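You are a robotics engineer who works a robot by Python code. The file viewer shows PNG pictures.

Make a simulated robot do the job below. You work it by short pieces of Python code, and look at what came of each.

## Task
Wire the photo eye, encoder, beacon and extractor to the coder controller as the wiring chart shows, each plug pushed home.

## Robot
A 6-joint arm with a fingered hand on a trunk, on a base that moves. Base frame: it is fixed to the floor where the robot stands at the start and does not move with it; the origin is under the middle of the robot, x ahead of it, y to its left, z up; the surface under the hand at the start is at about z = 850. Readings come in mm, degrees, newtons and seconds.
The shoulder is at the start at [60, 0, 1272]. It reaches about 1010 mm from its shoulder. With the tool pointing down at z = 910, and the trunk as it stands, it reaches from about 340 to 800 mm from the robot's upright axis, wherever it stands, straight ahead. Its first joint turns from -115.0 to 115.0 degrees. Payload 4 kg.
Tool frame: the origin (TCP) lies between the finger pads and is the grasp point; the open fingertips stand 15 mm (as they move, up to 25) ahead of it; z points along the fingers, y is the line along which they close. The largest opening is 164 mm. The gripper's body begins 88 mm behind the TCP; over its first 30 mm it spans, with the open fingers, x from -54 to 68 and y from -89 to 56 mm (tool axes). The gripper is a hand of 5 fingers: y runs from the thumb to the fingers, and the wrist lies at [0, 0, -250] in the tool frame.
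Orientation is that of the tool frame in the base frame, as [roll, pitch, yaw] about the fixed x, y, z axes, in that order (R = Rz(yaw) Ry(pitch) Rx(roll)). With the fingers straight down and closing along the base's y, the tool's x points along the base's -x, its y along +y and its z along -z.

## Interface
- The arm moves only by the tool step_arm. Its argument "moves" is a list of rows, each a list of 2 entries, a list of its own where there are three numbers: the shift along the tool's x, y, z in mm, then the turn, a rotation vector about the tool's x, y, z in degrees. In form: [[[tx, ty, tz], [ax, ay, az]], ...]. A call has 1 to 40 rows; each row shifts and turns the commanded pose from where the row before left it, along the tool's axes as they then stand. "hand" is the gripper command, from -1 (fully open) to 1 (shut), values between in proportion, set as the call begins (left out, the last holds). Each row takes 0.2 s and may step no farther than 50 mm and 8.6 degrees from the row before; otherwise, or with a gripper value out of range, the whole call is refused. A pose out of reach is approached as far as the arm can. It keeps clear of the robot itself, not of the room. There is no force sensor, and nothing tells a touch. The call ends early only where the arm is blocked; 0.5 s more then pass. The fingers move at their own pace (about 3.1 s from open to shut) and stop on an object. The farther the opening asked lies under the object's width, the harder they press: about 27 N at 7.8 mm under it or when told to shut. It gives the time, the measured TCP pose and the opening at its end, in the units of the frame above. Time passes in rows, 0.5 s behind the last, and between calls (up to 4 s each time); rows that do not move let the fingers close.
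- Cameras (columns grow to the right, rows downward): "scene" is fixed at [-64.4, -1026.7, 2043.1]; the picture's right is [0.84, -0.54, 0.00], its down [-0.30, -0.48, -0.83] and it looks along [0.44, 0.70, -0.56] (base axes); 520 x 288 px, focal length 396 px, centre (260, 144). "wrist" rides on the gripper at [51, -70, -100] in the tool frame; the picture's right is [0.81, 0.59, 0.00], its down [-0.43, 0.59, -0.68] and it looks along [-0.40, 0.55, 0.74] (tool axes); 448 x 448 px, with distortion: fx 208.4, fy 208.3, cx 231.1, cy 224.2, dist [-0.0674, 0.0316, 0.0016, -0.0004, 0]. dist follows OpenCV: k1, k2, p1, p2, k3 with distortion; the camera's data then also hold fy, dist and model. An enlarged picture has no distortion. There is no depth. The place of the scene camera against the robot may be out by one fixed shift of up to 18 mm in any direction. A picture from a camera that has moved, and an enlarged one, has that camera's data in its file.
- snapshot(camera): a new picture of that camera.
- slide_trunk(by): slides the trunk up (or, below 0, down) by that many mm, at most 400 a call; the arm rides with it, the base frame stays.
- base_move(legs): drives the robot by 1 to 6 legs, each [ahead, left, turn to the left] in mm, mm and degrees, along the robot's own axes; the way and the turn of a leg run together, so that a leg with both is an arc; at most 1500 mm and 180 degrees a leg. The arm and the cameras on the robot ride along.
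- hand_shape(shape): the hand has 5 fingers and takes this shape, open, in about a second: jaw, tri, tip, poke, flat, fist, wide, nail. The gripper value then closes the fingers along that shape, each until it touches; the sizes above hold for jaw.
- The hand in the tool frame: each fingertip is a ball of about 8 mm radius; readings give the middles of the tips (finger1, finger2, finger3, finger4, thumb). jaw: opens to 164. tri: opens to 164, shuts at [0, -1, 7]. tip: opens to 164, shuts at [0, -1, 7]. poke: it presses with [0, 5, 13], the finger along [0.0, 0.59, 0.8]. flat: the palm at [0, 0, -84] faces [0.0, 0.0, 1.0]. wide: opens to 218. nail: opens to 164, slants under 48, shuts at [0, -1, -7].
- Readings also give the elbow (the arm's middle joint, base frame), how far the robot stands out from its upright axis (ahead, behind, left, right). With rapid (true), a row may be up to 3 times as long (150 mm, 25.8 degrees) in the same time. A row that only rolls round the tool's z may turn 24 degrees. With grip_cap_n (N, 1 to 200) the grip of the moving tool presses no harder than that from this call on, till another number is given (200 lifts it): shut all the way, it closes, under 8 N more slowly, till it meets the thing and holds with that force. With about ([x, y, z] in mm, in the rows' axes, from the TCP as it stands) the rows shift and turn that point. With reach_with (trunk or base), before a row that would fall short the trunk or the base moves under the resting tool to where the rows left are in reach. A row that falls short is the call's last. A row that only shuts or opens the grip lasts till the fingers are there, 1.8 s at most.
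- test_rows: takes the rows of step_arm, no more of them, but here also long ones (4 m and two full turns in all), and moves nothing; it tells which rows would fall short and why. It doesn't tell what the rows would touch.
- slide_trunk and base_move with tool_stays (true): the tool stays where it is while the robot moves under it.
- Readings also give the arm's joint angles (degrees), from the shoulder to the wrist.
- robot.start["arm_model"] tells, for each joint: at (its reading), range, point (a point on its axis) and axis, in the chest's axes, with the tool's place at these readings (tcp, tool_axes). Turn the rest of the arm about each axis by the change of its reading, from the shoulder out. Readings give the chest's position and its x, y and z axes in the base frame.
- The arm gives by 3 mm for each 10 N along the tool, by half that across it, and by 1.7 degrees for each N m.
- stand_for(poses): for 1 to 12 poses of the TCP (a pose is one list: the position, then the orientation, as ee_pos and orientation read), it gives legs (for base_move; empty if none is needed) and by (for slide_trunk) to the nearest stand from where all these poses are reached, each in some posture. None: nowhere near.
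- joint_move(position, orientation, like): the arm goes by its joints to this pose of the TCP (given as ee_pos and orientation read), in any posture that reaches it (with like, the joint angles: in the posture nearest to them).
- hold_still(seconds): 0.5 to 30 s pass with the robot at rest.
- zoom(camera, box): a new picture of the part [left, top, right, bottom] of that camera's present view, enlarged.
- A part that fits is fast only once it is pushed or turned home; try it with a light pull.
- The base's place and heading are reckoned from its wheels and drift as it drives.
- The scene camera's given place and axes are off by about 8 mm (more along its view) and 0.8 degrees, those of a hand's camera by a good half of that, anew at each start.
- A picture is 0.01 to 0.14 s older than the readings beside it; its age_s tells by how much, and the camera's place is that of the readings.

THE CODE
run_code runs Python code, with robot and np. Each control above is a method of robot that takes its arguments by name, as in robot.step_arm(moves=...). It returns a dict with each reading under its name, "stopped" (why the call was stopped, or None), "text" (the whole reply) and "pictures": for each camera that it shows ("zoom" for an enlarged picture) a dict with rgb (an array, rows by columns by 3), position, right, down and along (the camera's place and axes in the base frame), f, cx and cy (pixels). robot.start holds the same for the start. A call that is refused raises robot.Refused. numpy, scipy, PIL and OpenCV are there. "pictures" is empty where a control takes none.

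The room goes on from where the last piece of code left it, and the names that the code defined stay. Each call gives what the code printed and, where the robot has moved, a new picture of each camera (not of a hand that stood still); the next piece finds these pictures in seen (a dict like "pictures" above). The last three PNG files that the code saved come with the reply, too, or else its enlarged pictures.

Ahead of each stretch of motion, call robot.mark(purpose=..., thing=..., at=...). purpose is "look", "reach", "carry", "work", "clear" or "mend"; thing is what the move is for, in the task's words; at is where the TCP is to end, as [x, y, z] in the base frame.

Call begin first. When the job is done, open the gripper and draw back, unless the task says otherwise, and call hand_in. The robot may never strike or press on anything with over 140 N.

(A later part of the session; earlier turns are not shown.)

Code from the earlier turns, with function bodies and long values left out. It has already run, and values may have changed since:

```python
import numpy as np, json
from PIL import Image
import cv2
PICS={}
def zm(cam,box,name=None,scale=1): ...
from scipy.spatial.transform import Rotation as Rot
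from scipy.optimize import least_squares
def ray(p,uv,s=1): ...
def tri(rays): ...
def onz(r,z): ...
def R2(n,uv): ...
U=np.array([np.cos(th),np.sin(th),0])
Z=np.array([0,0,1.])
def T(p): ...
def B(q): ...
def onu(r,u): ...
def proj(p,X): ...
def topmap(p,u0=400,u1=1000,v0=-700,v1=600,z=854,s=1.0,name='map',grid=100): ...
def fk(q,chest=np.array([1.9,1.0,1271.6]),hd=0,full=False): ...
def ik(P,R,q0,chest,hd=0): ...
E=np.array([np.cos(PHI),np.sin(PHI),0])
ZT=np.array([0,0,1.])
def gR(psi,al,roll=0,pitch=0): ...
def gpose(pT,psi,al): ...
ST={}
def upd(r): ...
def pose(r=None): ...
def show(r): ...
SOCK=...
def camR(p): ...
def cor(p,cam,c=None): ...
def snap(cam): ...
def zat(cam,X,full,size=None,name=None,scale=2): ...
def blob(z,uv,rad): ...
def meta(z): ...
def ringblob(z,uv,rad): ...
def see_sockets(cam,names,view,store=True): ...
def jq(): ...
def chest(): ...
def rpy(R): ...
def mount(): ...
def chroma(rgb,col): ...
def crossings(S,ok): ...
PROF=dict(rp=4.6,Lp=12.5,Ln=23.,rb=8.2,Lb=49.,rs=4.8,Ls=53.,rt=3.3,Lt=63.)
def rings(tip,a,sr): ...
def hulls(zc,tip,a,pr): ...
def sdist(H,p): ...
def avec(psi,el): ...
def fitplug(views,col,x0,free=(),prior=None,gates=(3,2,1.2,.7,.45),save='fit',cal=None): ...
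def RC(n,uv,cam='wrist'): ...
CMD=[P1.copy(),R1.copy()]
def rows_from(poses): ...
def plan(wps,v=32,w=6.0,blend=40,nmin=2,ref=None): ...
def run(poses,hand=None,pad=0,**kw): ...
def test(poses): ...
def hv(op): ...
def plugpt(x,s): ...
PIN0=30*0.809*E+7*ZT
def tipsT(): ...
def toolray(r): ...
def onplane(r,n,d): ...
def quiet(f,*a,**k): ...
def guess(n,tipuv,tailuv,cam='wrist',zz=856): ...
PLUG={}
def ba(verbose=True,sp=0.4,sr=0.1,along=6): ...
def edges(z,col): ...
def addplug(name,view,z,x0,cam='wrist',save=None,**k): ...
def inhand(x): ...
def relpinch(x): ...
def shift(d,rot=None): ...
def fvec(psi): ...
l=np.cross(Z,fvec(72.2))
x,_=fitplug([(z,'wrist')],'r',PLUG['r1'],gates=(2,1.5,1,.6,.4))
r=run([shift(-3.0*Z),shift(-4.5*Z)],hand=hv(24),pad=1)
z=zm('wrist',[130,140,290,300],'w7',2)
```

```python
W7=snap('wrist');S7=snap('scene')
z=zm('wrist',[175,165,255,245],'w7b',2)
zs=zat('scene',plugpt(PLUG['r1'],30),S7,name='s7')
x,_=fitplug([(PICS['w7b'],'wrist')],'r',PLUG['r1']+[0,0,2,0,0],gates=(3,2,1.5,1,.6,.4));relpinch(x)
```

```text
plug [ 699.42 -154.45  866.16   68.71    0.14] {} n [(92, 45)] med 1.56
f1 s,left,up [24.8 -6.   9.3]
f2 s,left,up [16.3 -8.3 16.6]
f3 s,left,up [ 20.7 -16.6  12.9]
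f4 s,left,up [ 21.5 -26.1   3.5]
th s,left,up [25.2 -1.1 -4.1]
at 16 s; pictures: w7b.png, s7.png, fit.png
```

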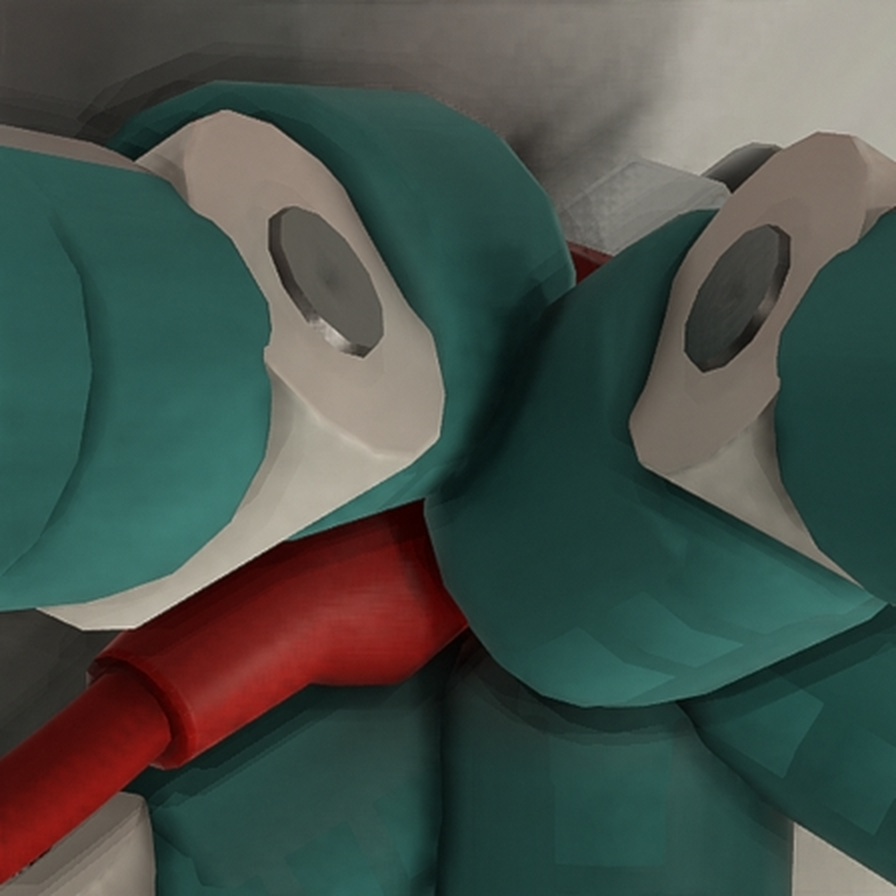

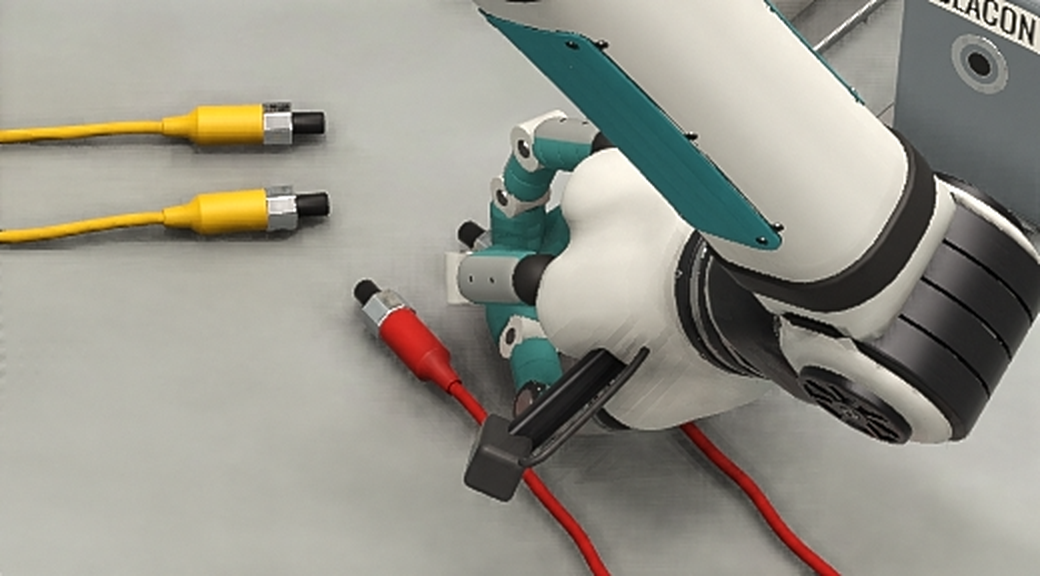

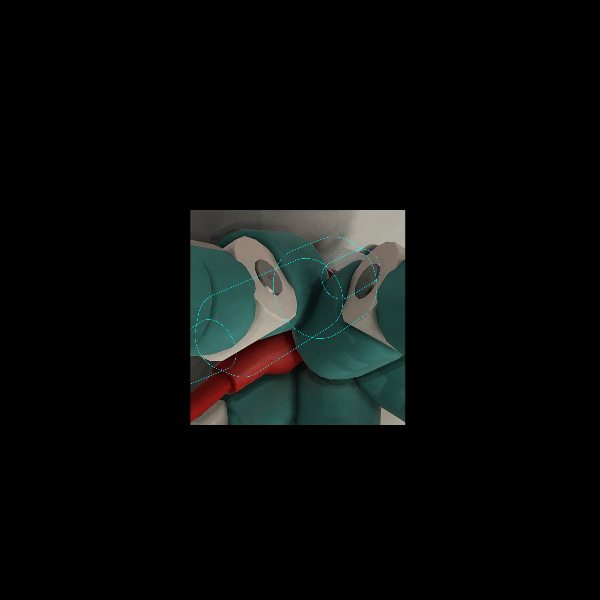

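```python
def ringd(zc,tip,a,s,r,p):
    H=proj(zc,rings(tip,a,[(s,r)]));H=H[cv2.convexHull(H.astype(np.float32),returnPoints=False).ravel()];return sdist(H,p)
def drawplug(z,cam,x,scale=2):
    zc=cor(z,cam);im=cv2.resize(z['rgb'],None,fx=scale,fy=scale,interpolation=cv2.INTER_CUBIC)
    for H in hulls(zc,B(x[:3]),avec(x[3],x[4]),PROF).values(): cv2.polylines(im,[((H*scale-.5)*16).astype(np.int32)],True,(255,255,0),1,cv2.LINE_AA,4)
    return im
def manfit(obs,x0,prior=None):
    def f(x):
        tip,a=B(x[:3]),avec(x[3],x[4]);res=[]
        for n,cam,d in obs:
            zc=cor(PICS[n],cam);H=hulls(zc,tip,a,PROF);mm=((tip-30*a-zc['position'])@zc['along'])/zc['f'];w=mm/(.15 if cam=='wrist' else .5)
            for k,p in d.items():
                p=np.array(p,float)/2
                res.append(w*(sdist(H[k],p) if k in H else ringd(zc,tip,a,*{'rear':(PROF['Lt'],PROF['rt']),'front':(PROF['Ln'],PROF['rb'])}[k],p)))
        if prior: res.append(np.array(prior(x)))
        return np.concatenate(res)
    s=least_squares(f,x0,loss='soft_l1');print('plug',s.x.round(2),'rms',np.sqrt(np.mean(s.fun**2)).round(2),'sd',np.sqrt(np.diag(np.linalg.inv(s.jac.T@s.jac))));return s.x
x=manfit([('w7b','wrist',dict(tail=[(175,766),(240,726),(305,688),(112,657)],body=[(340,686),(390,684),(430,660),(462,633)],rear=[(90,675),(140,678),(166,705),(183,745)],pin=[(704,174),(725,155),(750,143),(775,146)])),('s7','scene',dict(pin=[(457,232),(461,224),(469,221),(477,224),(482,230),(462,244)]))],PLUG['r1']+[0,0,2,0,0])
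relpinch(x)
Image.fromarray(drawplug(PICS['w7b'],'wrist',x)).save('ov.png');Image.fromarray(drawplug(PICS['s7'],'scene',x,4)[700:1300,700:1400][:,:]).save('ov2.png') if False else Image.fromarray(drawplug(PICS['s7'],'scene',x,4)[300:900,650:1350]).save('ov2.png')
```

```text
plug [ 713.49 -136.9   860.7    80.64   -0.83] rms 1.49 sd [0.66 0.6  0.37 0.56 0.26]
f1 s,left,up [45.3 10.3 14. ]
f2 s,left,up [37.6  6.3 21.5]
f3 s,left,up [43.6 -0.9 17.7]
f4 s,left,up [ 46.2 -10.1   8.3]
th s,left,up [44.5 15.2  0.7]
at 16 s; pictures: ov.png, ov2.png
```

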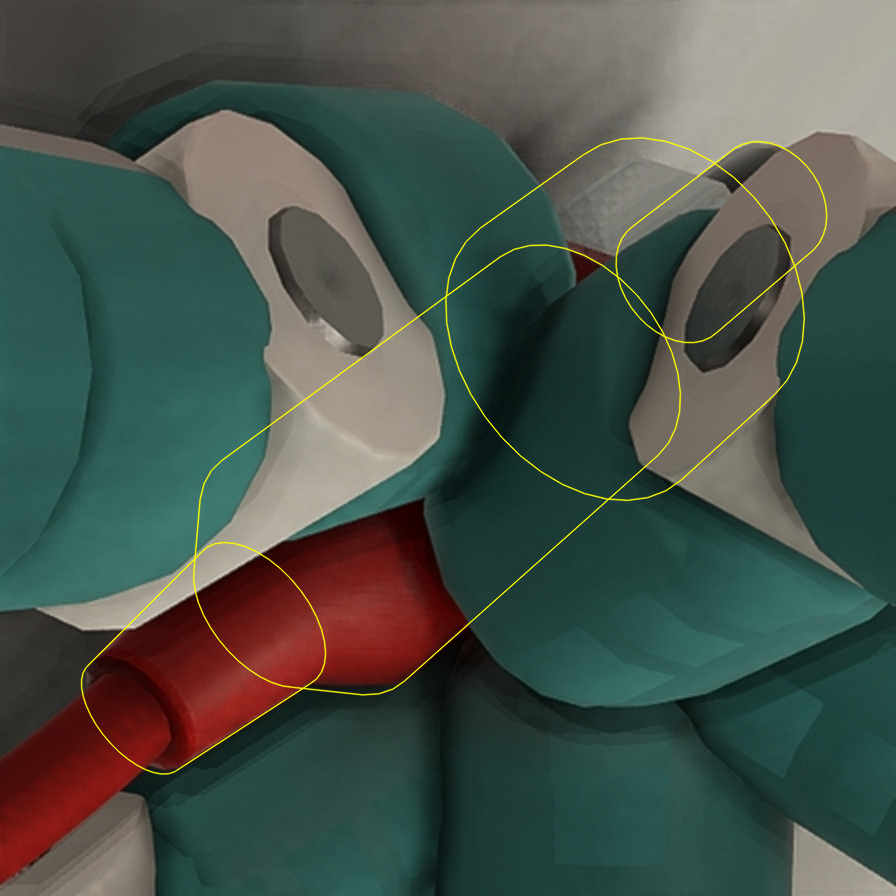

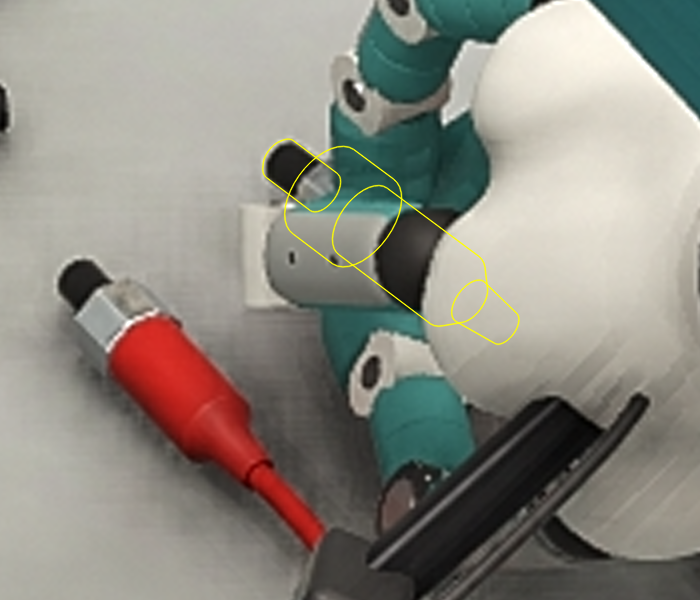

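```python
xh=x.copy()
def campose_tool():
    # tool pose from the wrist camera's given pose (less noisy than the TCP reading)
    p=snap('wrist');Rc=camR(p);u,_,vt=np.linalg.svd(Rc);Rc=u@vt
    R=Rc@MR.T;return p['position']-R@MP,R
MP=np.array([51.,-70,-100]);MR=np.array([[.81,.59,0],[-.43,.59,-.68],[-.40,.55,.74]]).T
ms=[]
for p,rd in [(robot.start['pictures']['wrist'],robot.start),(W7,ST)]:
    P,R=pose(rd);print(R.T@(p['position']-P),(R.T@camR(p)).T.round(4).tolist())
robot.mark(purpose='carry',thing='red lead, first plug to the beacon',at=(SOCK['be']-32*U+10*Z).tolist())
r=run(plan([shift(45*Z)],v=16));print(r['fingertips'])
z=zm('wrist',[175,165,255,245],'w8b',2)
```

```text
[ 51.92 -69.08 -99.58] [[0.8086, 0.5885, -0.0011], [-0.4338, 0.5948, -0.6767], [-0.3977, 0.5477, 0.7361]]
[  50.87  -69.79 -100.46] [[0.8078, 0.5894, -0.0036], [-0.4366, 0.594, -0.6757], [-0.3961, 0.5474, 0.7373]]
t 17.3 stopped None err [ 1.38  0.32 -1.37] rot [-0.25  0.18  0.12] open 25.0 q [19.0, 69.7, 0.0, 72.9, -123.8, -73.8, 73.0]
[[14.8, -4.7, 4.1], [9.8, 12.9, 3.7], [-10.3, 12.6, 5.5], [-19.1, -1.1, 5.3], [-0.1, -17.6, 6.0]]
at 17 s; pictures: scene, wrist, w8b.png
```

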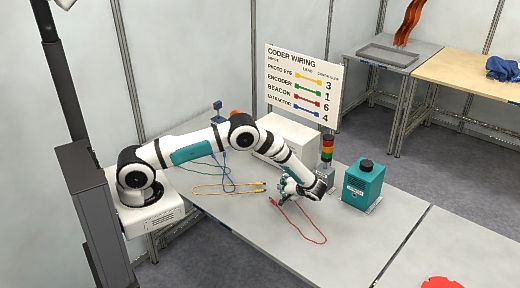

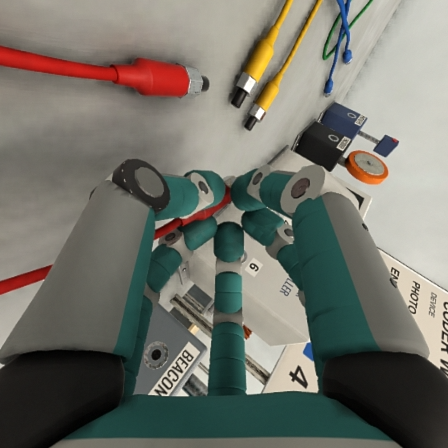

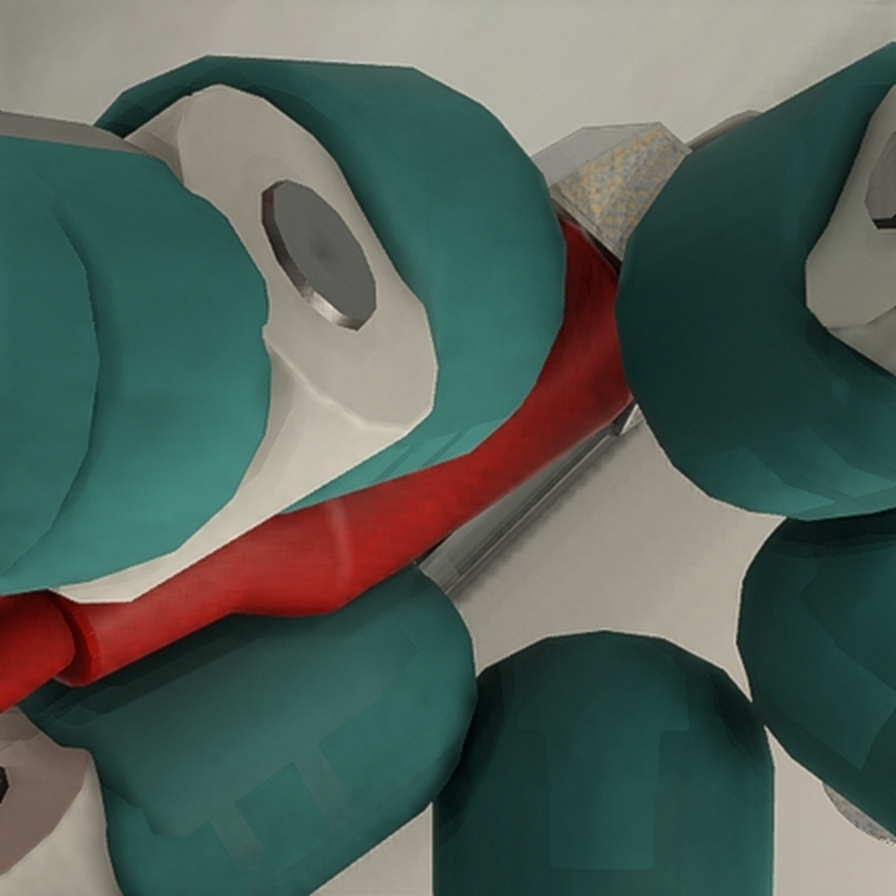

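```python
S8=snap('scene');zs=zat('scene',plugpt(xh,30)+45*Z,S8,name='s8')
x=manfit([('w8b','wrist',dict(tail=[(90,683),(160,648),(228,615)],body=[(260,614),(320,614),(370,587),(420,557),(500,500),(600,428)],rear=[(62,598),(80,625),(88,660)],front=[(572,220),(595,243),(618,280)],pin=[(692,145),(720,123),(750,112)]))],xh+[0,0,42,0,0])
relpinch(x)
Image.fromarray(drawplug(PICS['w8b'],'wrist',x)).save('ov.png');Image.fromarray(drawplug(PICS['s8'],'scene',x,4)[300:900,650:1450]).save('ov2.png')
```

```text
plug [ 713.21 -134.81  906.12   82.22    4.64] rms 1.1 sd [0.74 1.49 0.23 1.95 1.11]
f1 s,left,up [32.8 16.8 18.9]
f2 s,left,up [28.6  1.6 28.2]
f3 s,left,up [ 37.3 -13.4  17.7]
f4 s,left,up [ 47.1 -10.9   5. ]
th s,left,up [43.7 14.   2.6]
at 17 s; pictures: s8.png, ov.png, ov2.png
```

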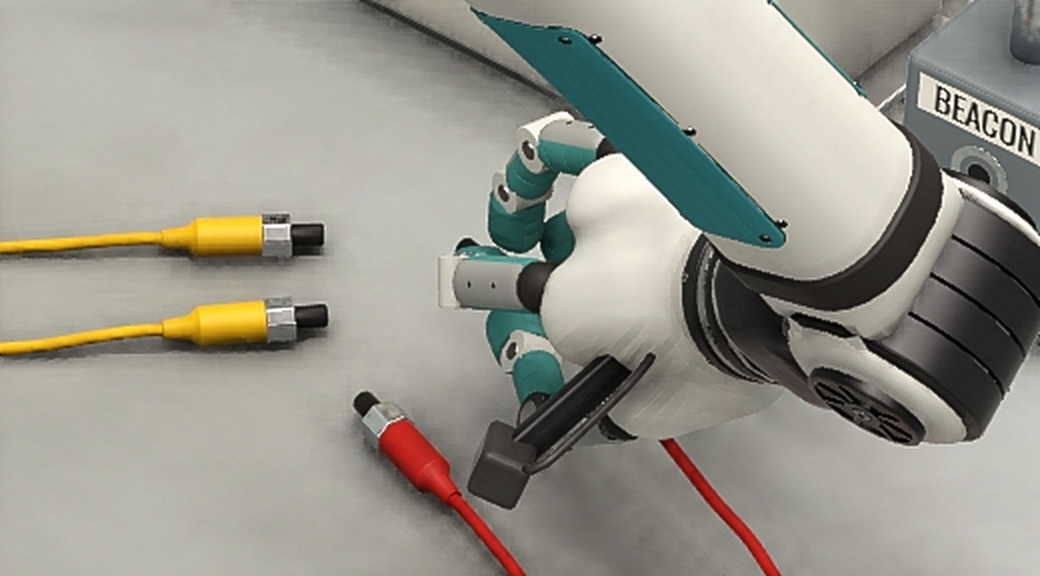

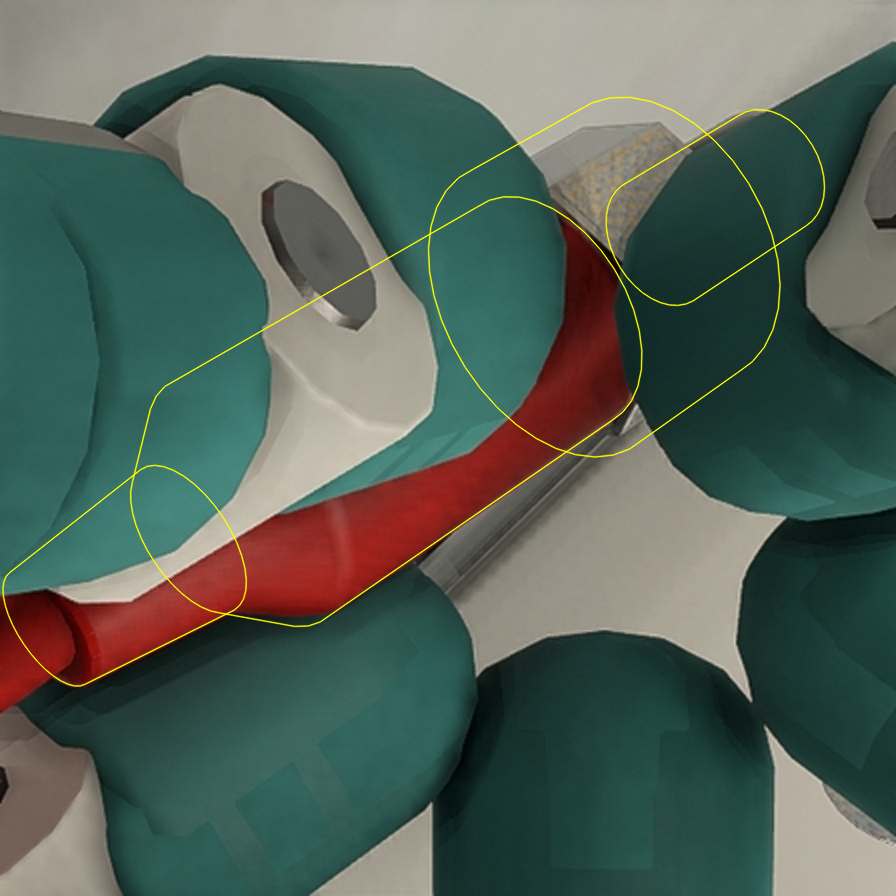

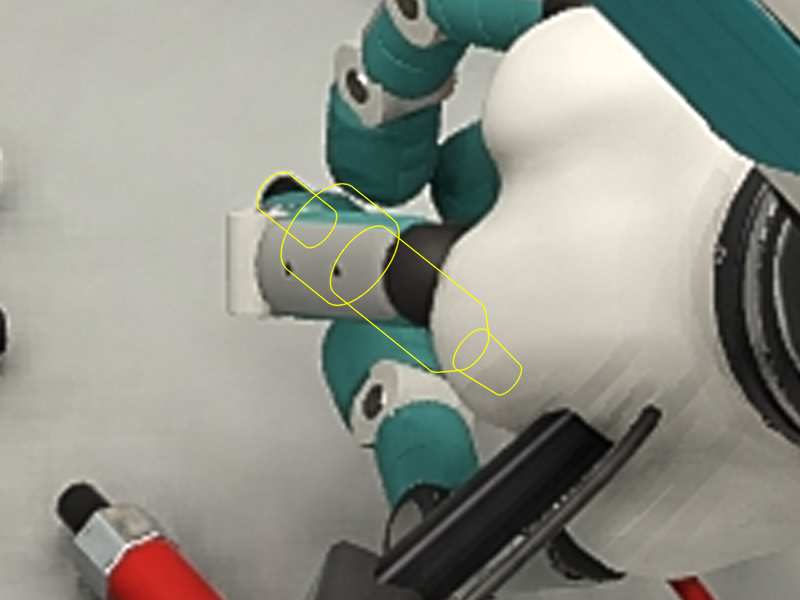

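```python
z=zm('wrist',[100,20,220,140],'w8_r2',2)
xx,pr=fitplug([(PICS['w1_red'],'wrist'),(PICS['w3_r2'],'wrist'),(z,'wrist')],'r',PLUG['r2'],free=('rp','Ln','rb','Lb','rs','Ls','rt','Lt'),gates=(1.2,.8,.5),save='f1')
xx,pr2=fitplug([(PICS['w1_red'],'wrist'),(PICS['w2_red'],'wrist'),(PICS['w4'],'wrist')],'r',PLUG['r1'],free=('rp','Ln','rb','Lb','rs','Ls','rt','Lt'),gates=(1.2,.8,.5),save='f2')
xx,pr3=fitplug([(PICS['w_plugs'],'wrist'),(PICS['w3_y'],'wrist')],'y',PLUG['y2'],free=('rp','rb','Lb','rs','Ls'),gates=(1.2,.8,.5),save=None)
```

```text
plug [ 665.9  -127.08  858.47   69.38   -9.54] {'rp': np.float64(4.28), 'Ln': np.float64(30.85), 'rb': np.float64(6.74), 'Lb': np.float64(57.35), 'rs': np.float64(7.16), 'Ls': np.float64(31.54), 'rt': np.float64(2.83), 'Lt': np.float64(72.97)} n [(152, 80), (560, 0), (825, 0)] med 0.61
plug [ 714.38 -142.19  856.97   72.1     0.2 ] {'rp': np.float64(4.28), 'Ln': np.float64(23.8), 'rb': np.float64(7.55), 'Lb': np.float64(48.78), 'rs': np.float64(4.47), 'Ls': np.float64(53.01), 'rt': np.float64(3.38), 'Lt': np.float64(62.63)} n [(325, 92), (697, 207), (260, 50)] med 0.51
plug [694.84 -85.71 855.9  -41.65   0.12] {'rp': np.float64(4.4), 'rb': np.float64(7.62), 'Lb': np.float64(48.56), 'rs': np.float64(4.37), 'Ls': np.float64(53.03)} n [(192, 62), (505, 194)] med 0.27
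at 17 s; pictures: w8_r2.png, f1.png, f2.png
```

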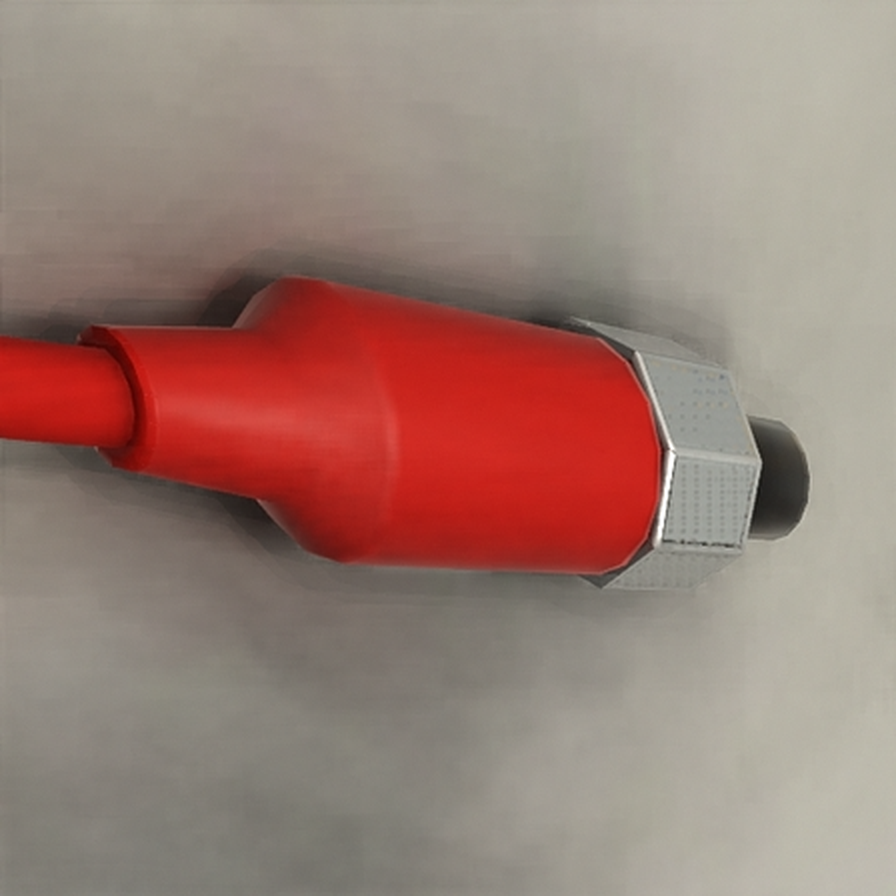

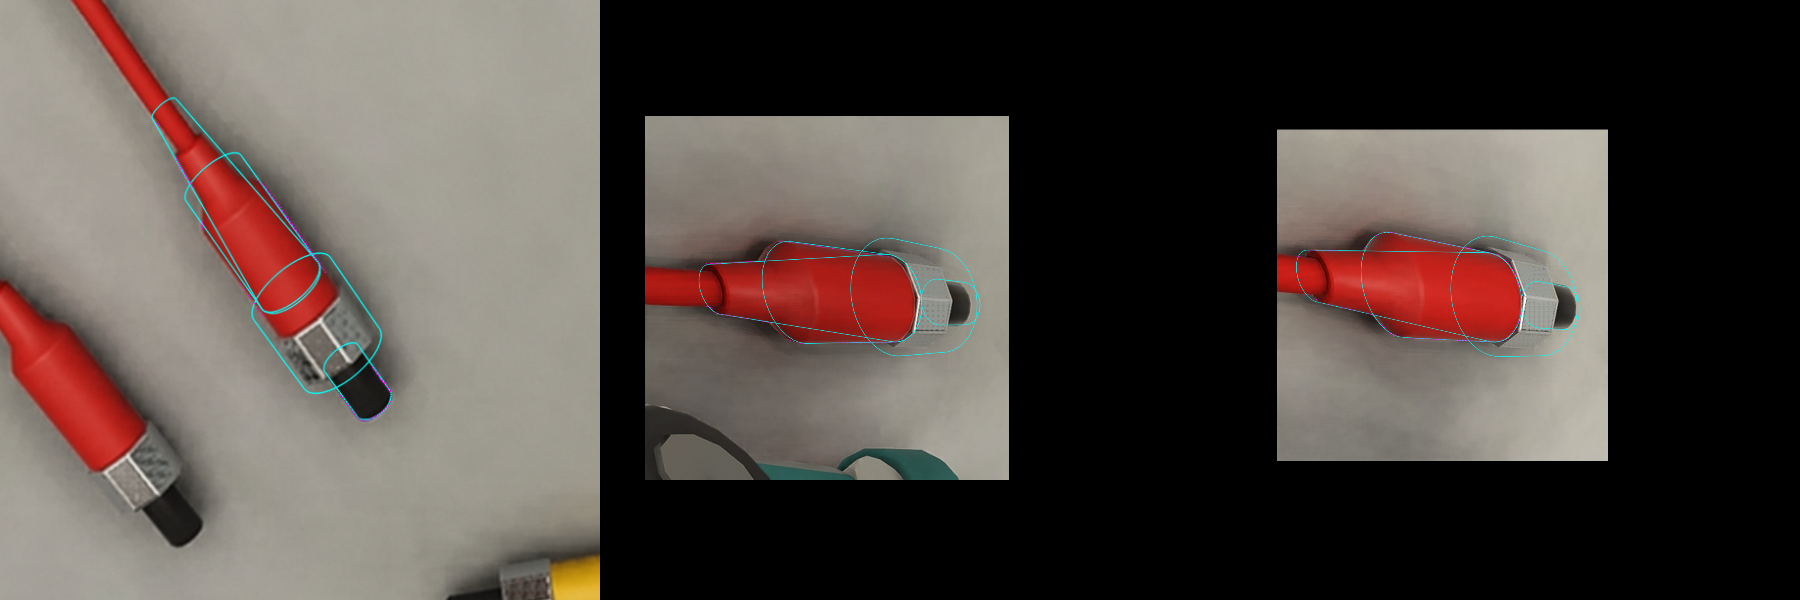

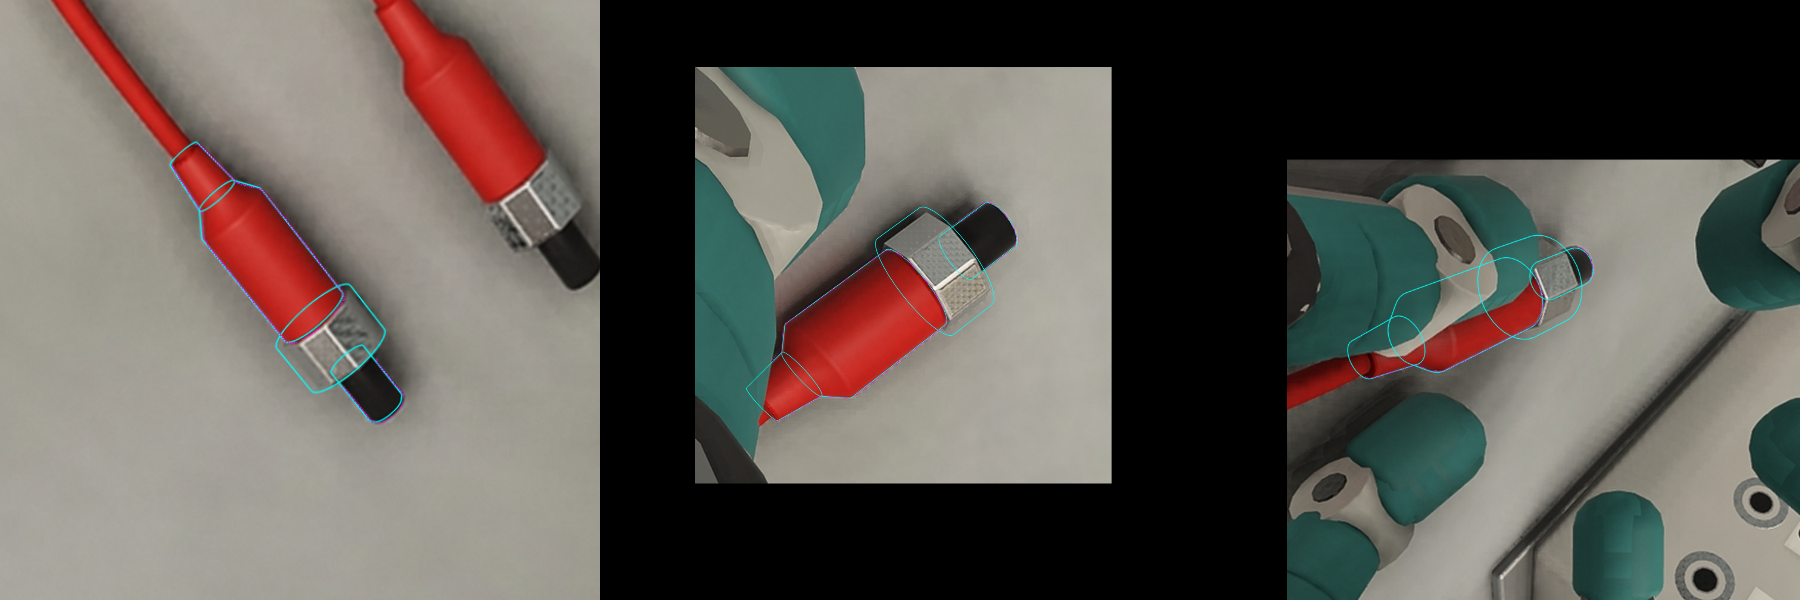

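```python
PROF.update(rp=4.3,Ln=23.8,rb=7.55,Lb=48.7,rs=4.45,Ls=53.0,rt=3.38,Lt=62.6)
W8=dict(tail=[(90,683),(160,648),(228,615)],body=[(260,614),(320,614),(370,587),(420,557),(500,500),(600,428)],rear=[(62,598),(80,625),(88,660)],front=[(572,220),(595,243),(618,280)],pin=[(692,145),(720,123),(750,112)])
xh=manfit([('w8b','wrist',W8),('s8','scene',dict(pin=[(455,248),(459,241),(466,238),(473,241)]))],x);relpinch(xh)
NPSI=0.43
def frame(psi,el):
    a=avec(psi,el);l=np.cross(Z,a);l/=np.linalg.norm(l);return np.c_[a,l,np.cross(a,l)]
def moveplug(x,tipT,psi=None,el=0,base=None):
    P,R=base or CMD;psi=NPSI if psi is None else psi
    D=frame(psi,el)@frame(x[3],x[4]).T
    return B(np.array(tipT,float))+D@(P-B(x[:3])),D@R
def predict(x,old,new):
    D=new[1]@old[1].T;tip=new[0]+D@(B(x[:3])-old[0]);a=T(D@avec(x[3],x[4]))
    return np.r_[T(tip),np.degrees(np.arctan2(a[1],a[0])),np.degrees(np.arcsin(a[2]))]
sk=T(SOCK['be']);print(sk)
PIN0=18*E+5*ZT
old=tuple(c.copy() for c in CMD)
tg=moveplug(xh,sk+[-26,0,32],el=1.0)
pl=plan([tg],v=28,w=6.5);print(len(pl));test(pl)
r=run(pl,hand=hv(21));print(r['fingertips'])
xp=predict(xh,old,tuple(CMD));print(xp)
z=zm('wrist',[175,165,255,245],'w9b',2)
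S9=snap('scene');zs=zat('scene',SOCK['be'],S9,name='s9')
```

```text
plug [ 712.47 -135.66  906.44   81.95    4.5 ] rms 0.92 sd [0.37 0.45 0.22 0.59 0.35]
f1 s,left,up [32.  16.  18.4]
f2 s,left,up [27.8  0.8 27.7]
f3 s,left,up [ 36.3 -14.1  17.3]
f4 s,left,up [ 46.2 -11.7   4.5]
th s,left,up [42.8 13.1  2.1]
[ 859.48 -264.62  918.6 ]
15
every row is in reach
fingertips at the last pose, as now bent (base frame): [[838.0, -12.0, 970.0], [846.0, -25.0, 979.0], [843.0, -43.0, 970.0], [833.0, -43.0, 956.0], [829.0, -18.0, 953.0]]
t 21.4 stopped None err [1.47 0.23 1.12] rot [0.13 0.02 0.12] open 22.8 q [8.4, 50.4, 0.0, 103.9, -26.1, -29.5, 49.3]
[[13.4, -4.8, 4.4], [8.9, 11.5, 4.2], [-9.3, 13.0, 4.4], [-18.4, -1.8, 4.9], [-0.6, -17.0, 6.8]]
[ 833.48 -264.62  950.6     0.43    1.  ]
at 21 s; pictures: scene, wrist, w9b.png, s9.png
```

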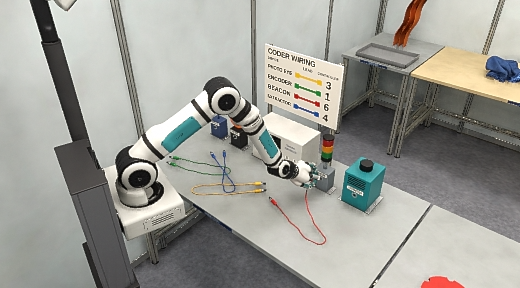

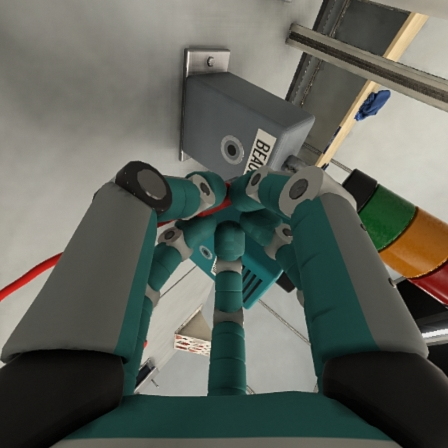

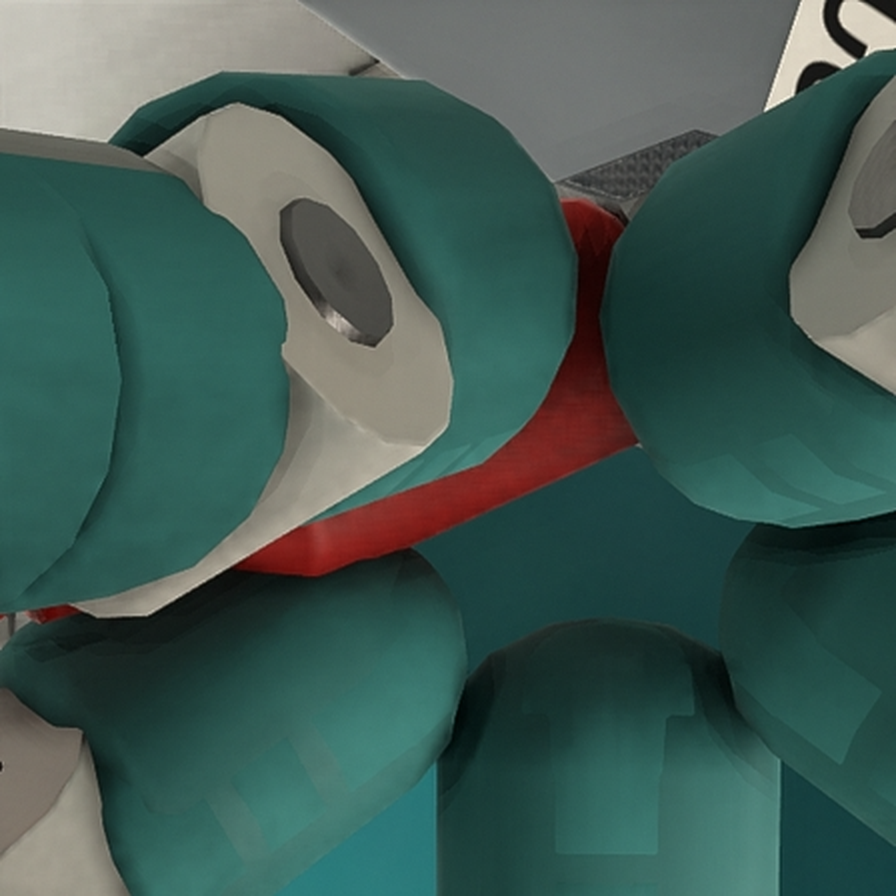

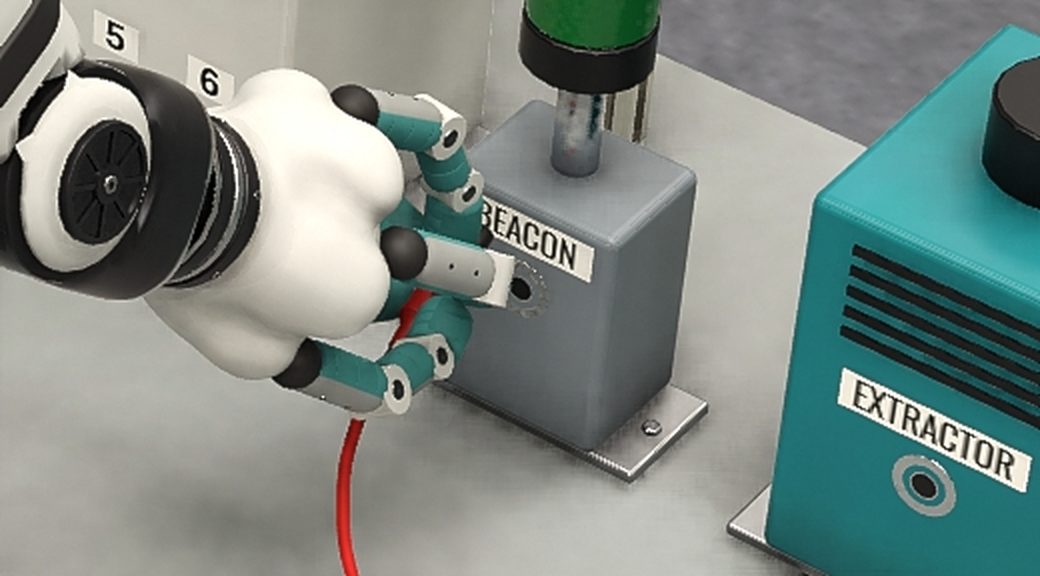

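```python
_=see_sockets('wrist',['be'],'w9');quiet(ba);print(T(SOCK['be']))
z=zm('wrist',[150,160,250,260],'w9c',2)
Image.fromarray(cv2.resize(PICS['s9']['rgb'][80:200,170:290],None,fx=7,fy=7,interpolation=cv2.INTER_CUBIC)).save('s9b.png')
x=manfit([('w9b','wrist',dict(body=[(240,570),(315,576),(400,549),(500,505),(635,445)],front=[(562,200),(590,202),(622,222)])),('s9','scene',dict(pin=[(488,229),(492,238),(486,246)],tail=[(418,326)]))],xp+[0,0,10,0,18],prior=lambda x:[(np.linalg.norm(T(plugpt(x,44))-T(plugpt(xp,44))))/2])
relpinch(x)
Image.fromarray(np.hstack([drawplug(PICS['w9b'],'wrist',x)[:800],drawplug(PICS['s9'],'scene',x,5)[300:1100,700:1500]])).save('ov.png')
```

```text
be px off [ 0.3 11.9] on panel [ 859.48 -266.28  919.16]
[ 858.75 -265.19  919.05]
plug [ 834.23 -262.01  960.49    3.47   14.11] rms 1.12 sd [0.57 0.36 0.4  1.63 1.11]
f1 s,left,up [28.4 15.7 17. ]
f2 s,left,up [23.3  1.5 24.7]
f3 s,left,up [ 33.6 -12.6  19.5]
f4 s,left,up [46.2 -9.3  7.9]
th s,left,up [41.5 13.4  3.9]
at 21 s; pictures: w9c.png, s9b.png, ov.png
```

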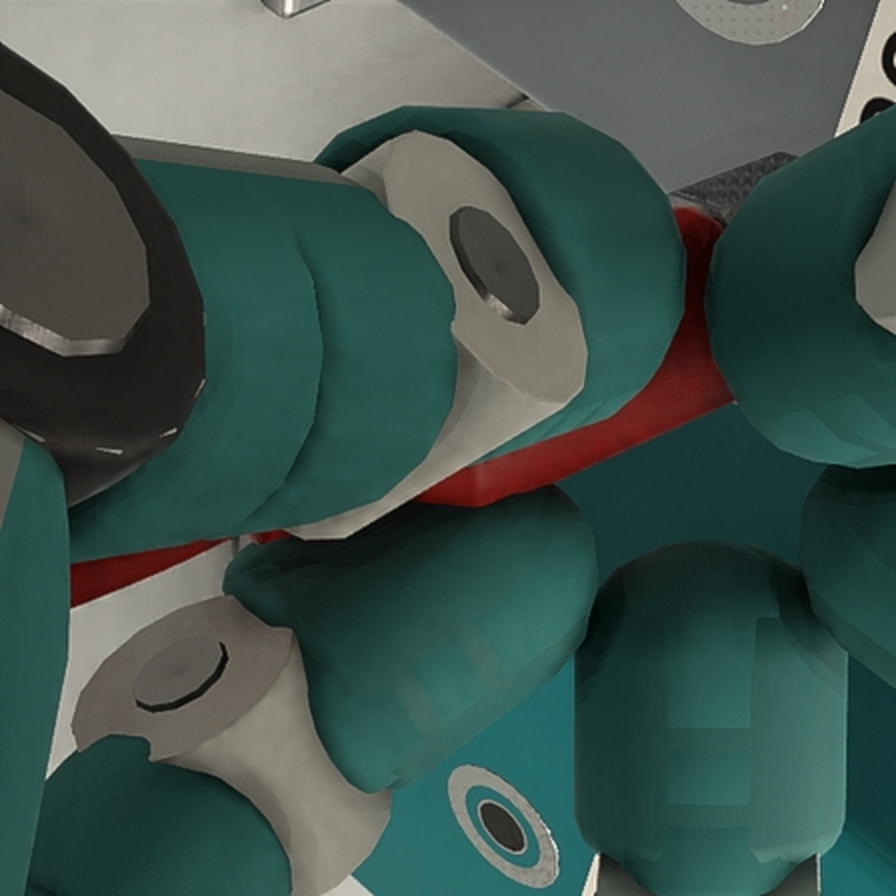

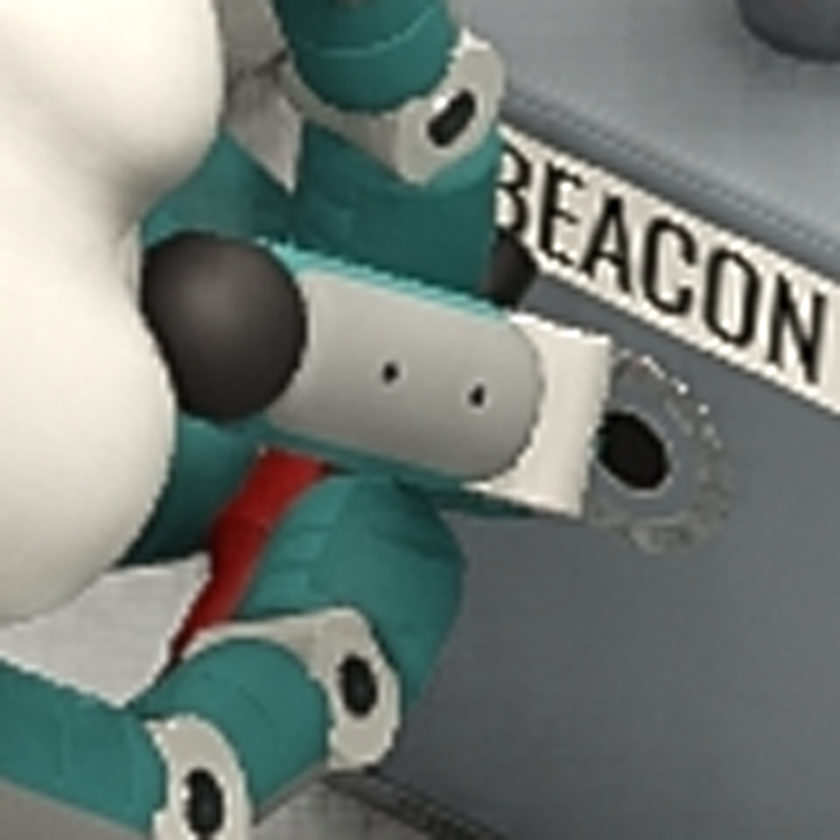

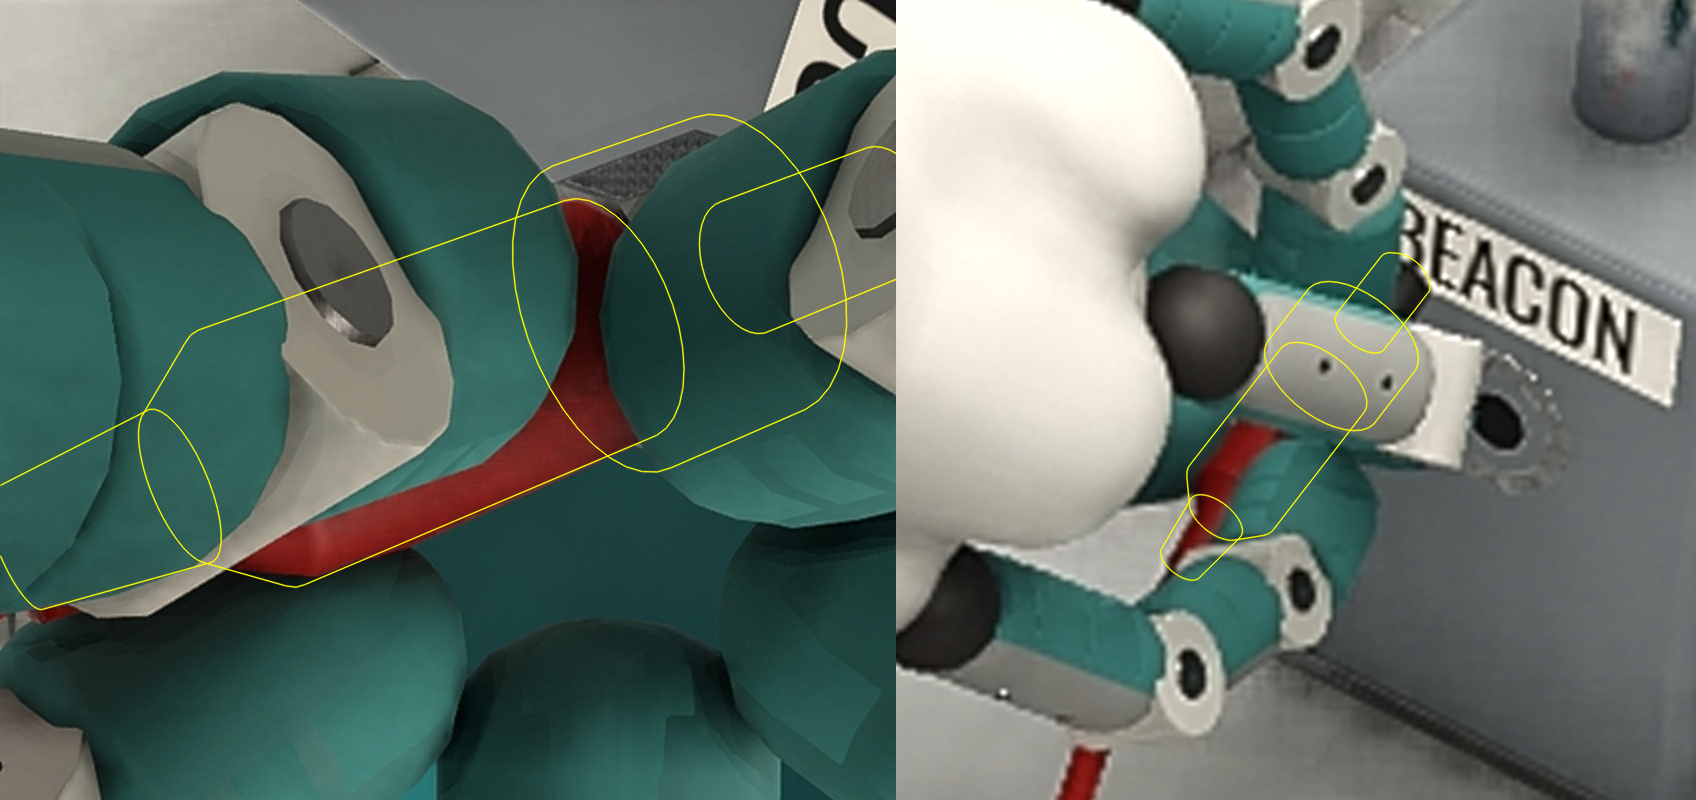

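```python
xh=x.copy()
def moveplug(x,tipT,psi=None,el=0,roll=0,base=None):
    P,R=base or CMD;psi=NPSI if psi is None else psi
    D=frame(psi,el)@Rot.from_euler('x',roll,degrees=True).as_matrix()@frame(x[3],x[4]).T
    return B(np.array(tipT,float))+D@(P-B(x[:3])),D@R
sk=T(SOCK['be']);old=tuple(c.copy() for c in CMD)
tg=moveplug(xh,sk+[-16,0,2],roll=-22)
pl=[tuple(CMD)]*2+plan([tg],v=14,w=5);print(len(pl));test(pl)
r=run(pl,hand=1,grip_cap_n=20);print(r['fingertips'])
xp=predict(xh,old,tuple(CMD));print(xp)
z=zm('wrist',[170,160,260,250],'w10',2)
S10=snap('scene');zs=zat('scene',SOCK['be'],S10,name='s10')
def crop(n,X,cam='scene',half=50,k=8,name='crop',x=None):
    z=PICS[n];c=proj(cor(z,cam),X)[0];l,t=int(c[0]-half),int(c[1]-half);l=max(l,0);t=max(t,0)
    q=dict(z);q['rgb']=cv2.resize(np.ascontiguousarray(z['rgb'][t:t+2*half,l:l+2*half]),None,fx=k/2,fy=k/2,interpolation=cv2.INTER_CUBIC)
    q['f']=z['f']*k/2;q['cx']=(z['cx']-l)*k/2;q['cy']=(z['cy']-t)*k/2;PICS[name]=q
    Image.fromarray(cv2.resize(q['rgb'],None,fx=2,fy=2,interpolation=cv2.INTER_CUBIC)).save(name+'.png');return q
_=crop('s10',plugpt(xp,20),name='s10c')
```

```text
10
every row is in reach
fingertips at the last pose, as now bent (base frame): [[849.0, -6.0, 931.0], [857.0, -15.0, 943.0], [852.0, -32.0, 943.0], [840.0, -37.0, 931.0], [838.0, -16.0, 920.0]]
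t 23.9 stopped None err [-0.27  0.17 -0.51] rot [0.07 0.21 0.16] open 19.9 q [-2.6, 55.2, 0.0, 97.8, 40.3, -26.4, -20.1]
[[8.8, -4.1, 2.2], [6.0, 8.3, 2.2], [-6.6, 7.2, 1.9], [-17.2, 0.2, 4.8], [0.1, -14.2, 5.7]]
[ 842.75 -265.19  921.05    0.43    0.  ]
at 24 s; pictures: scene, wrist, w10.png, s10.png, s10c.png
```

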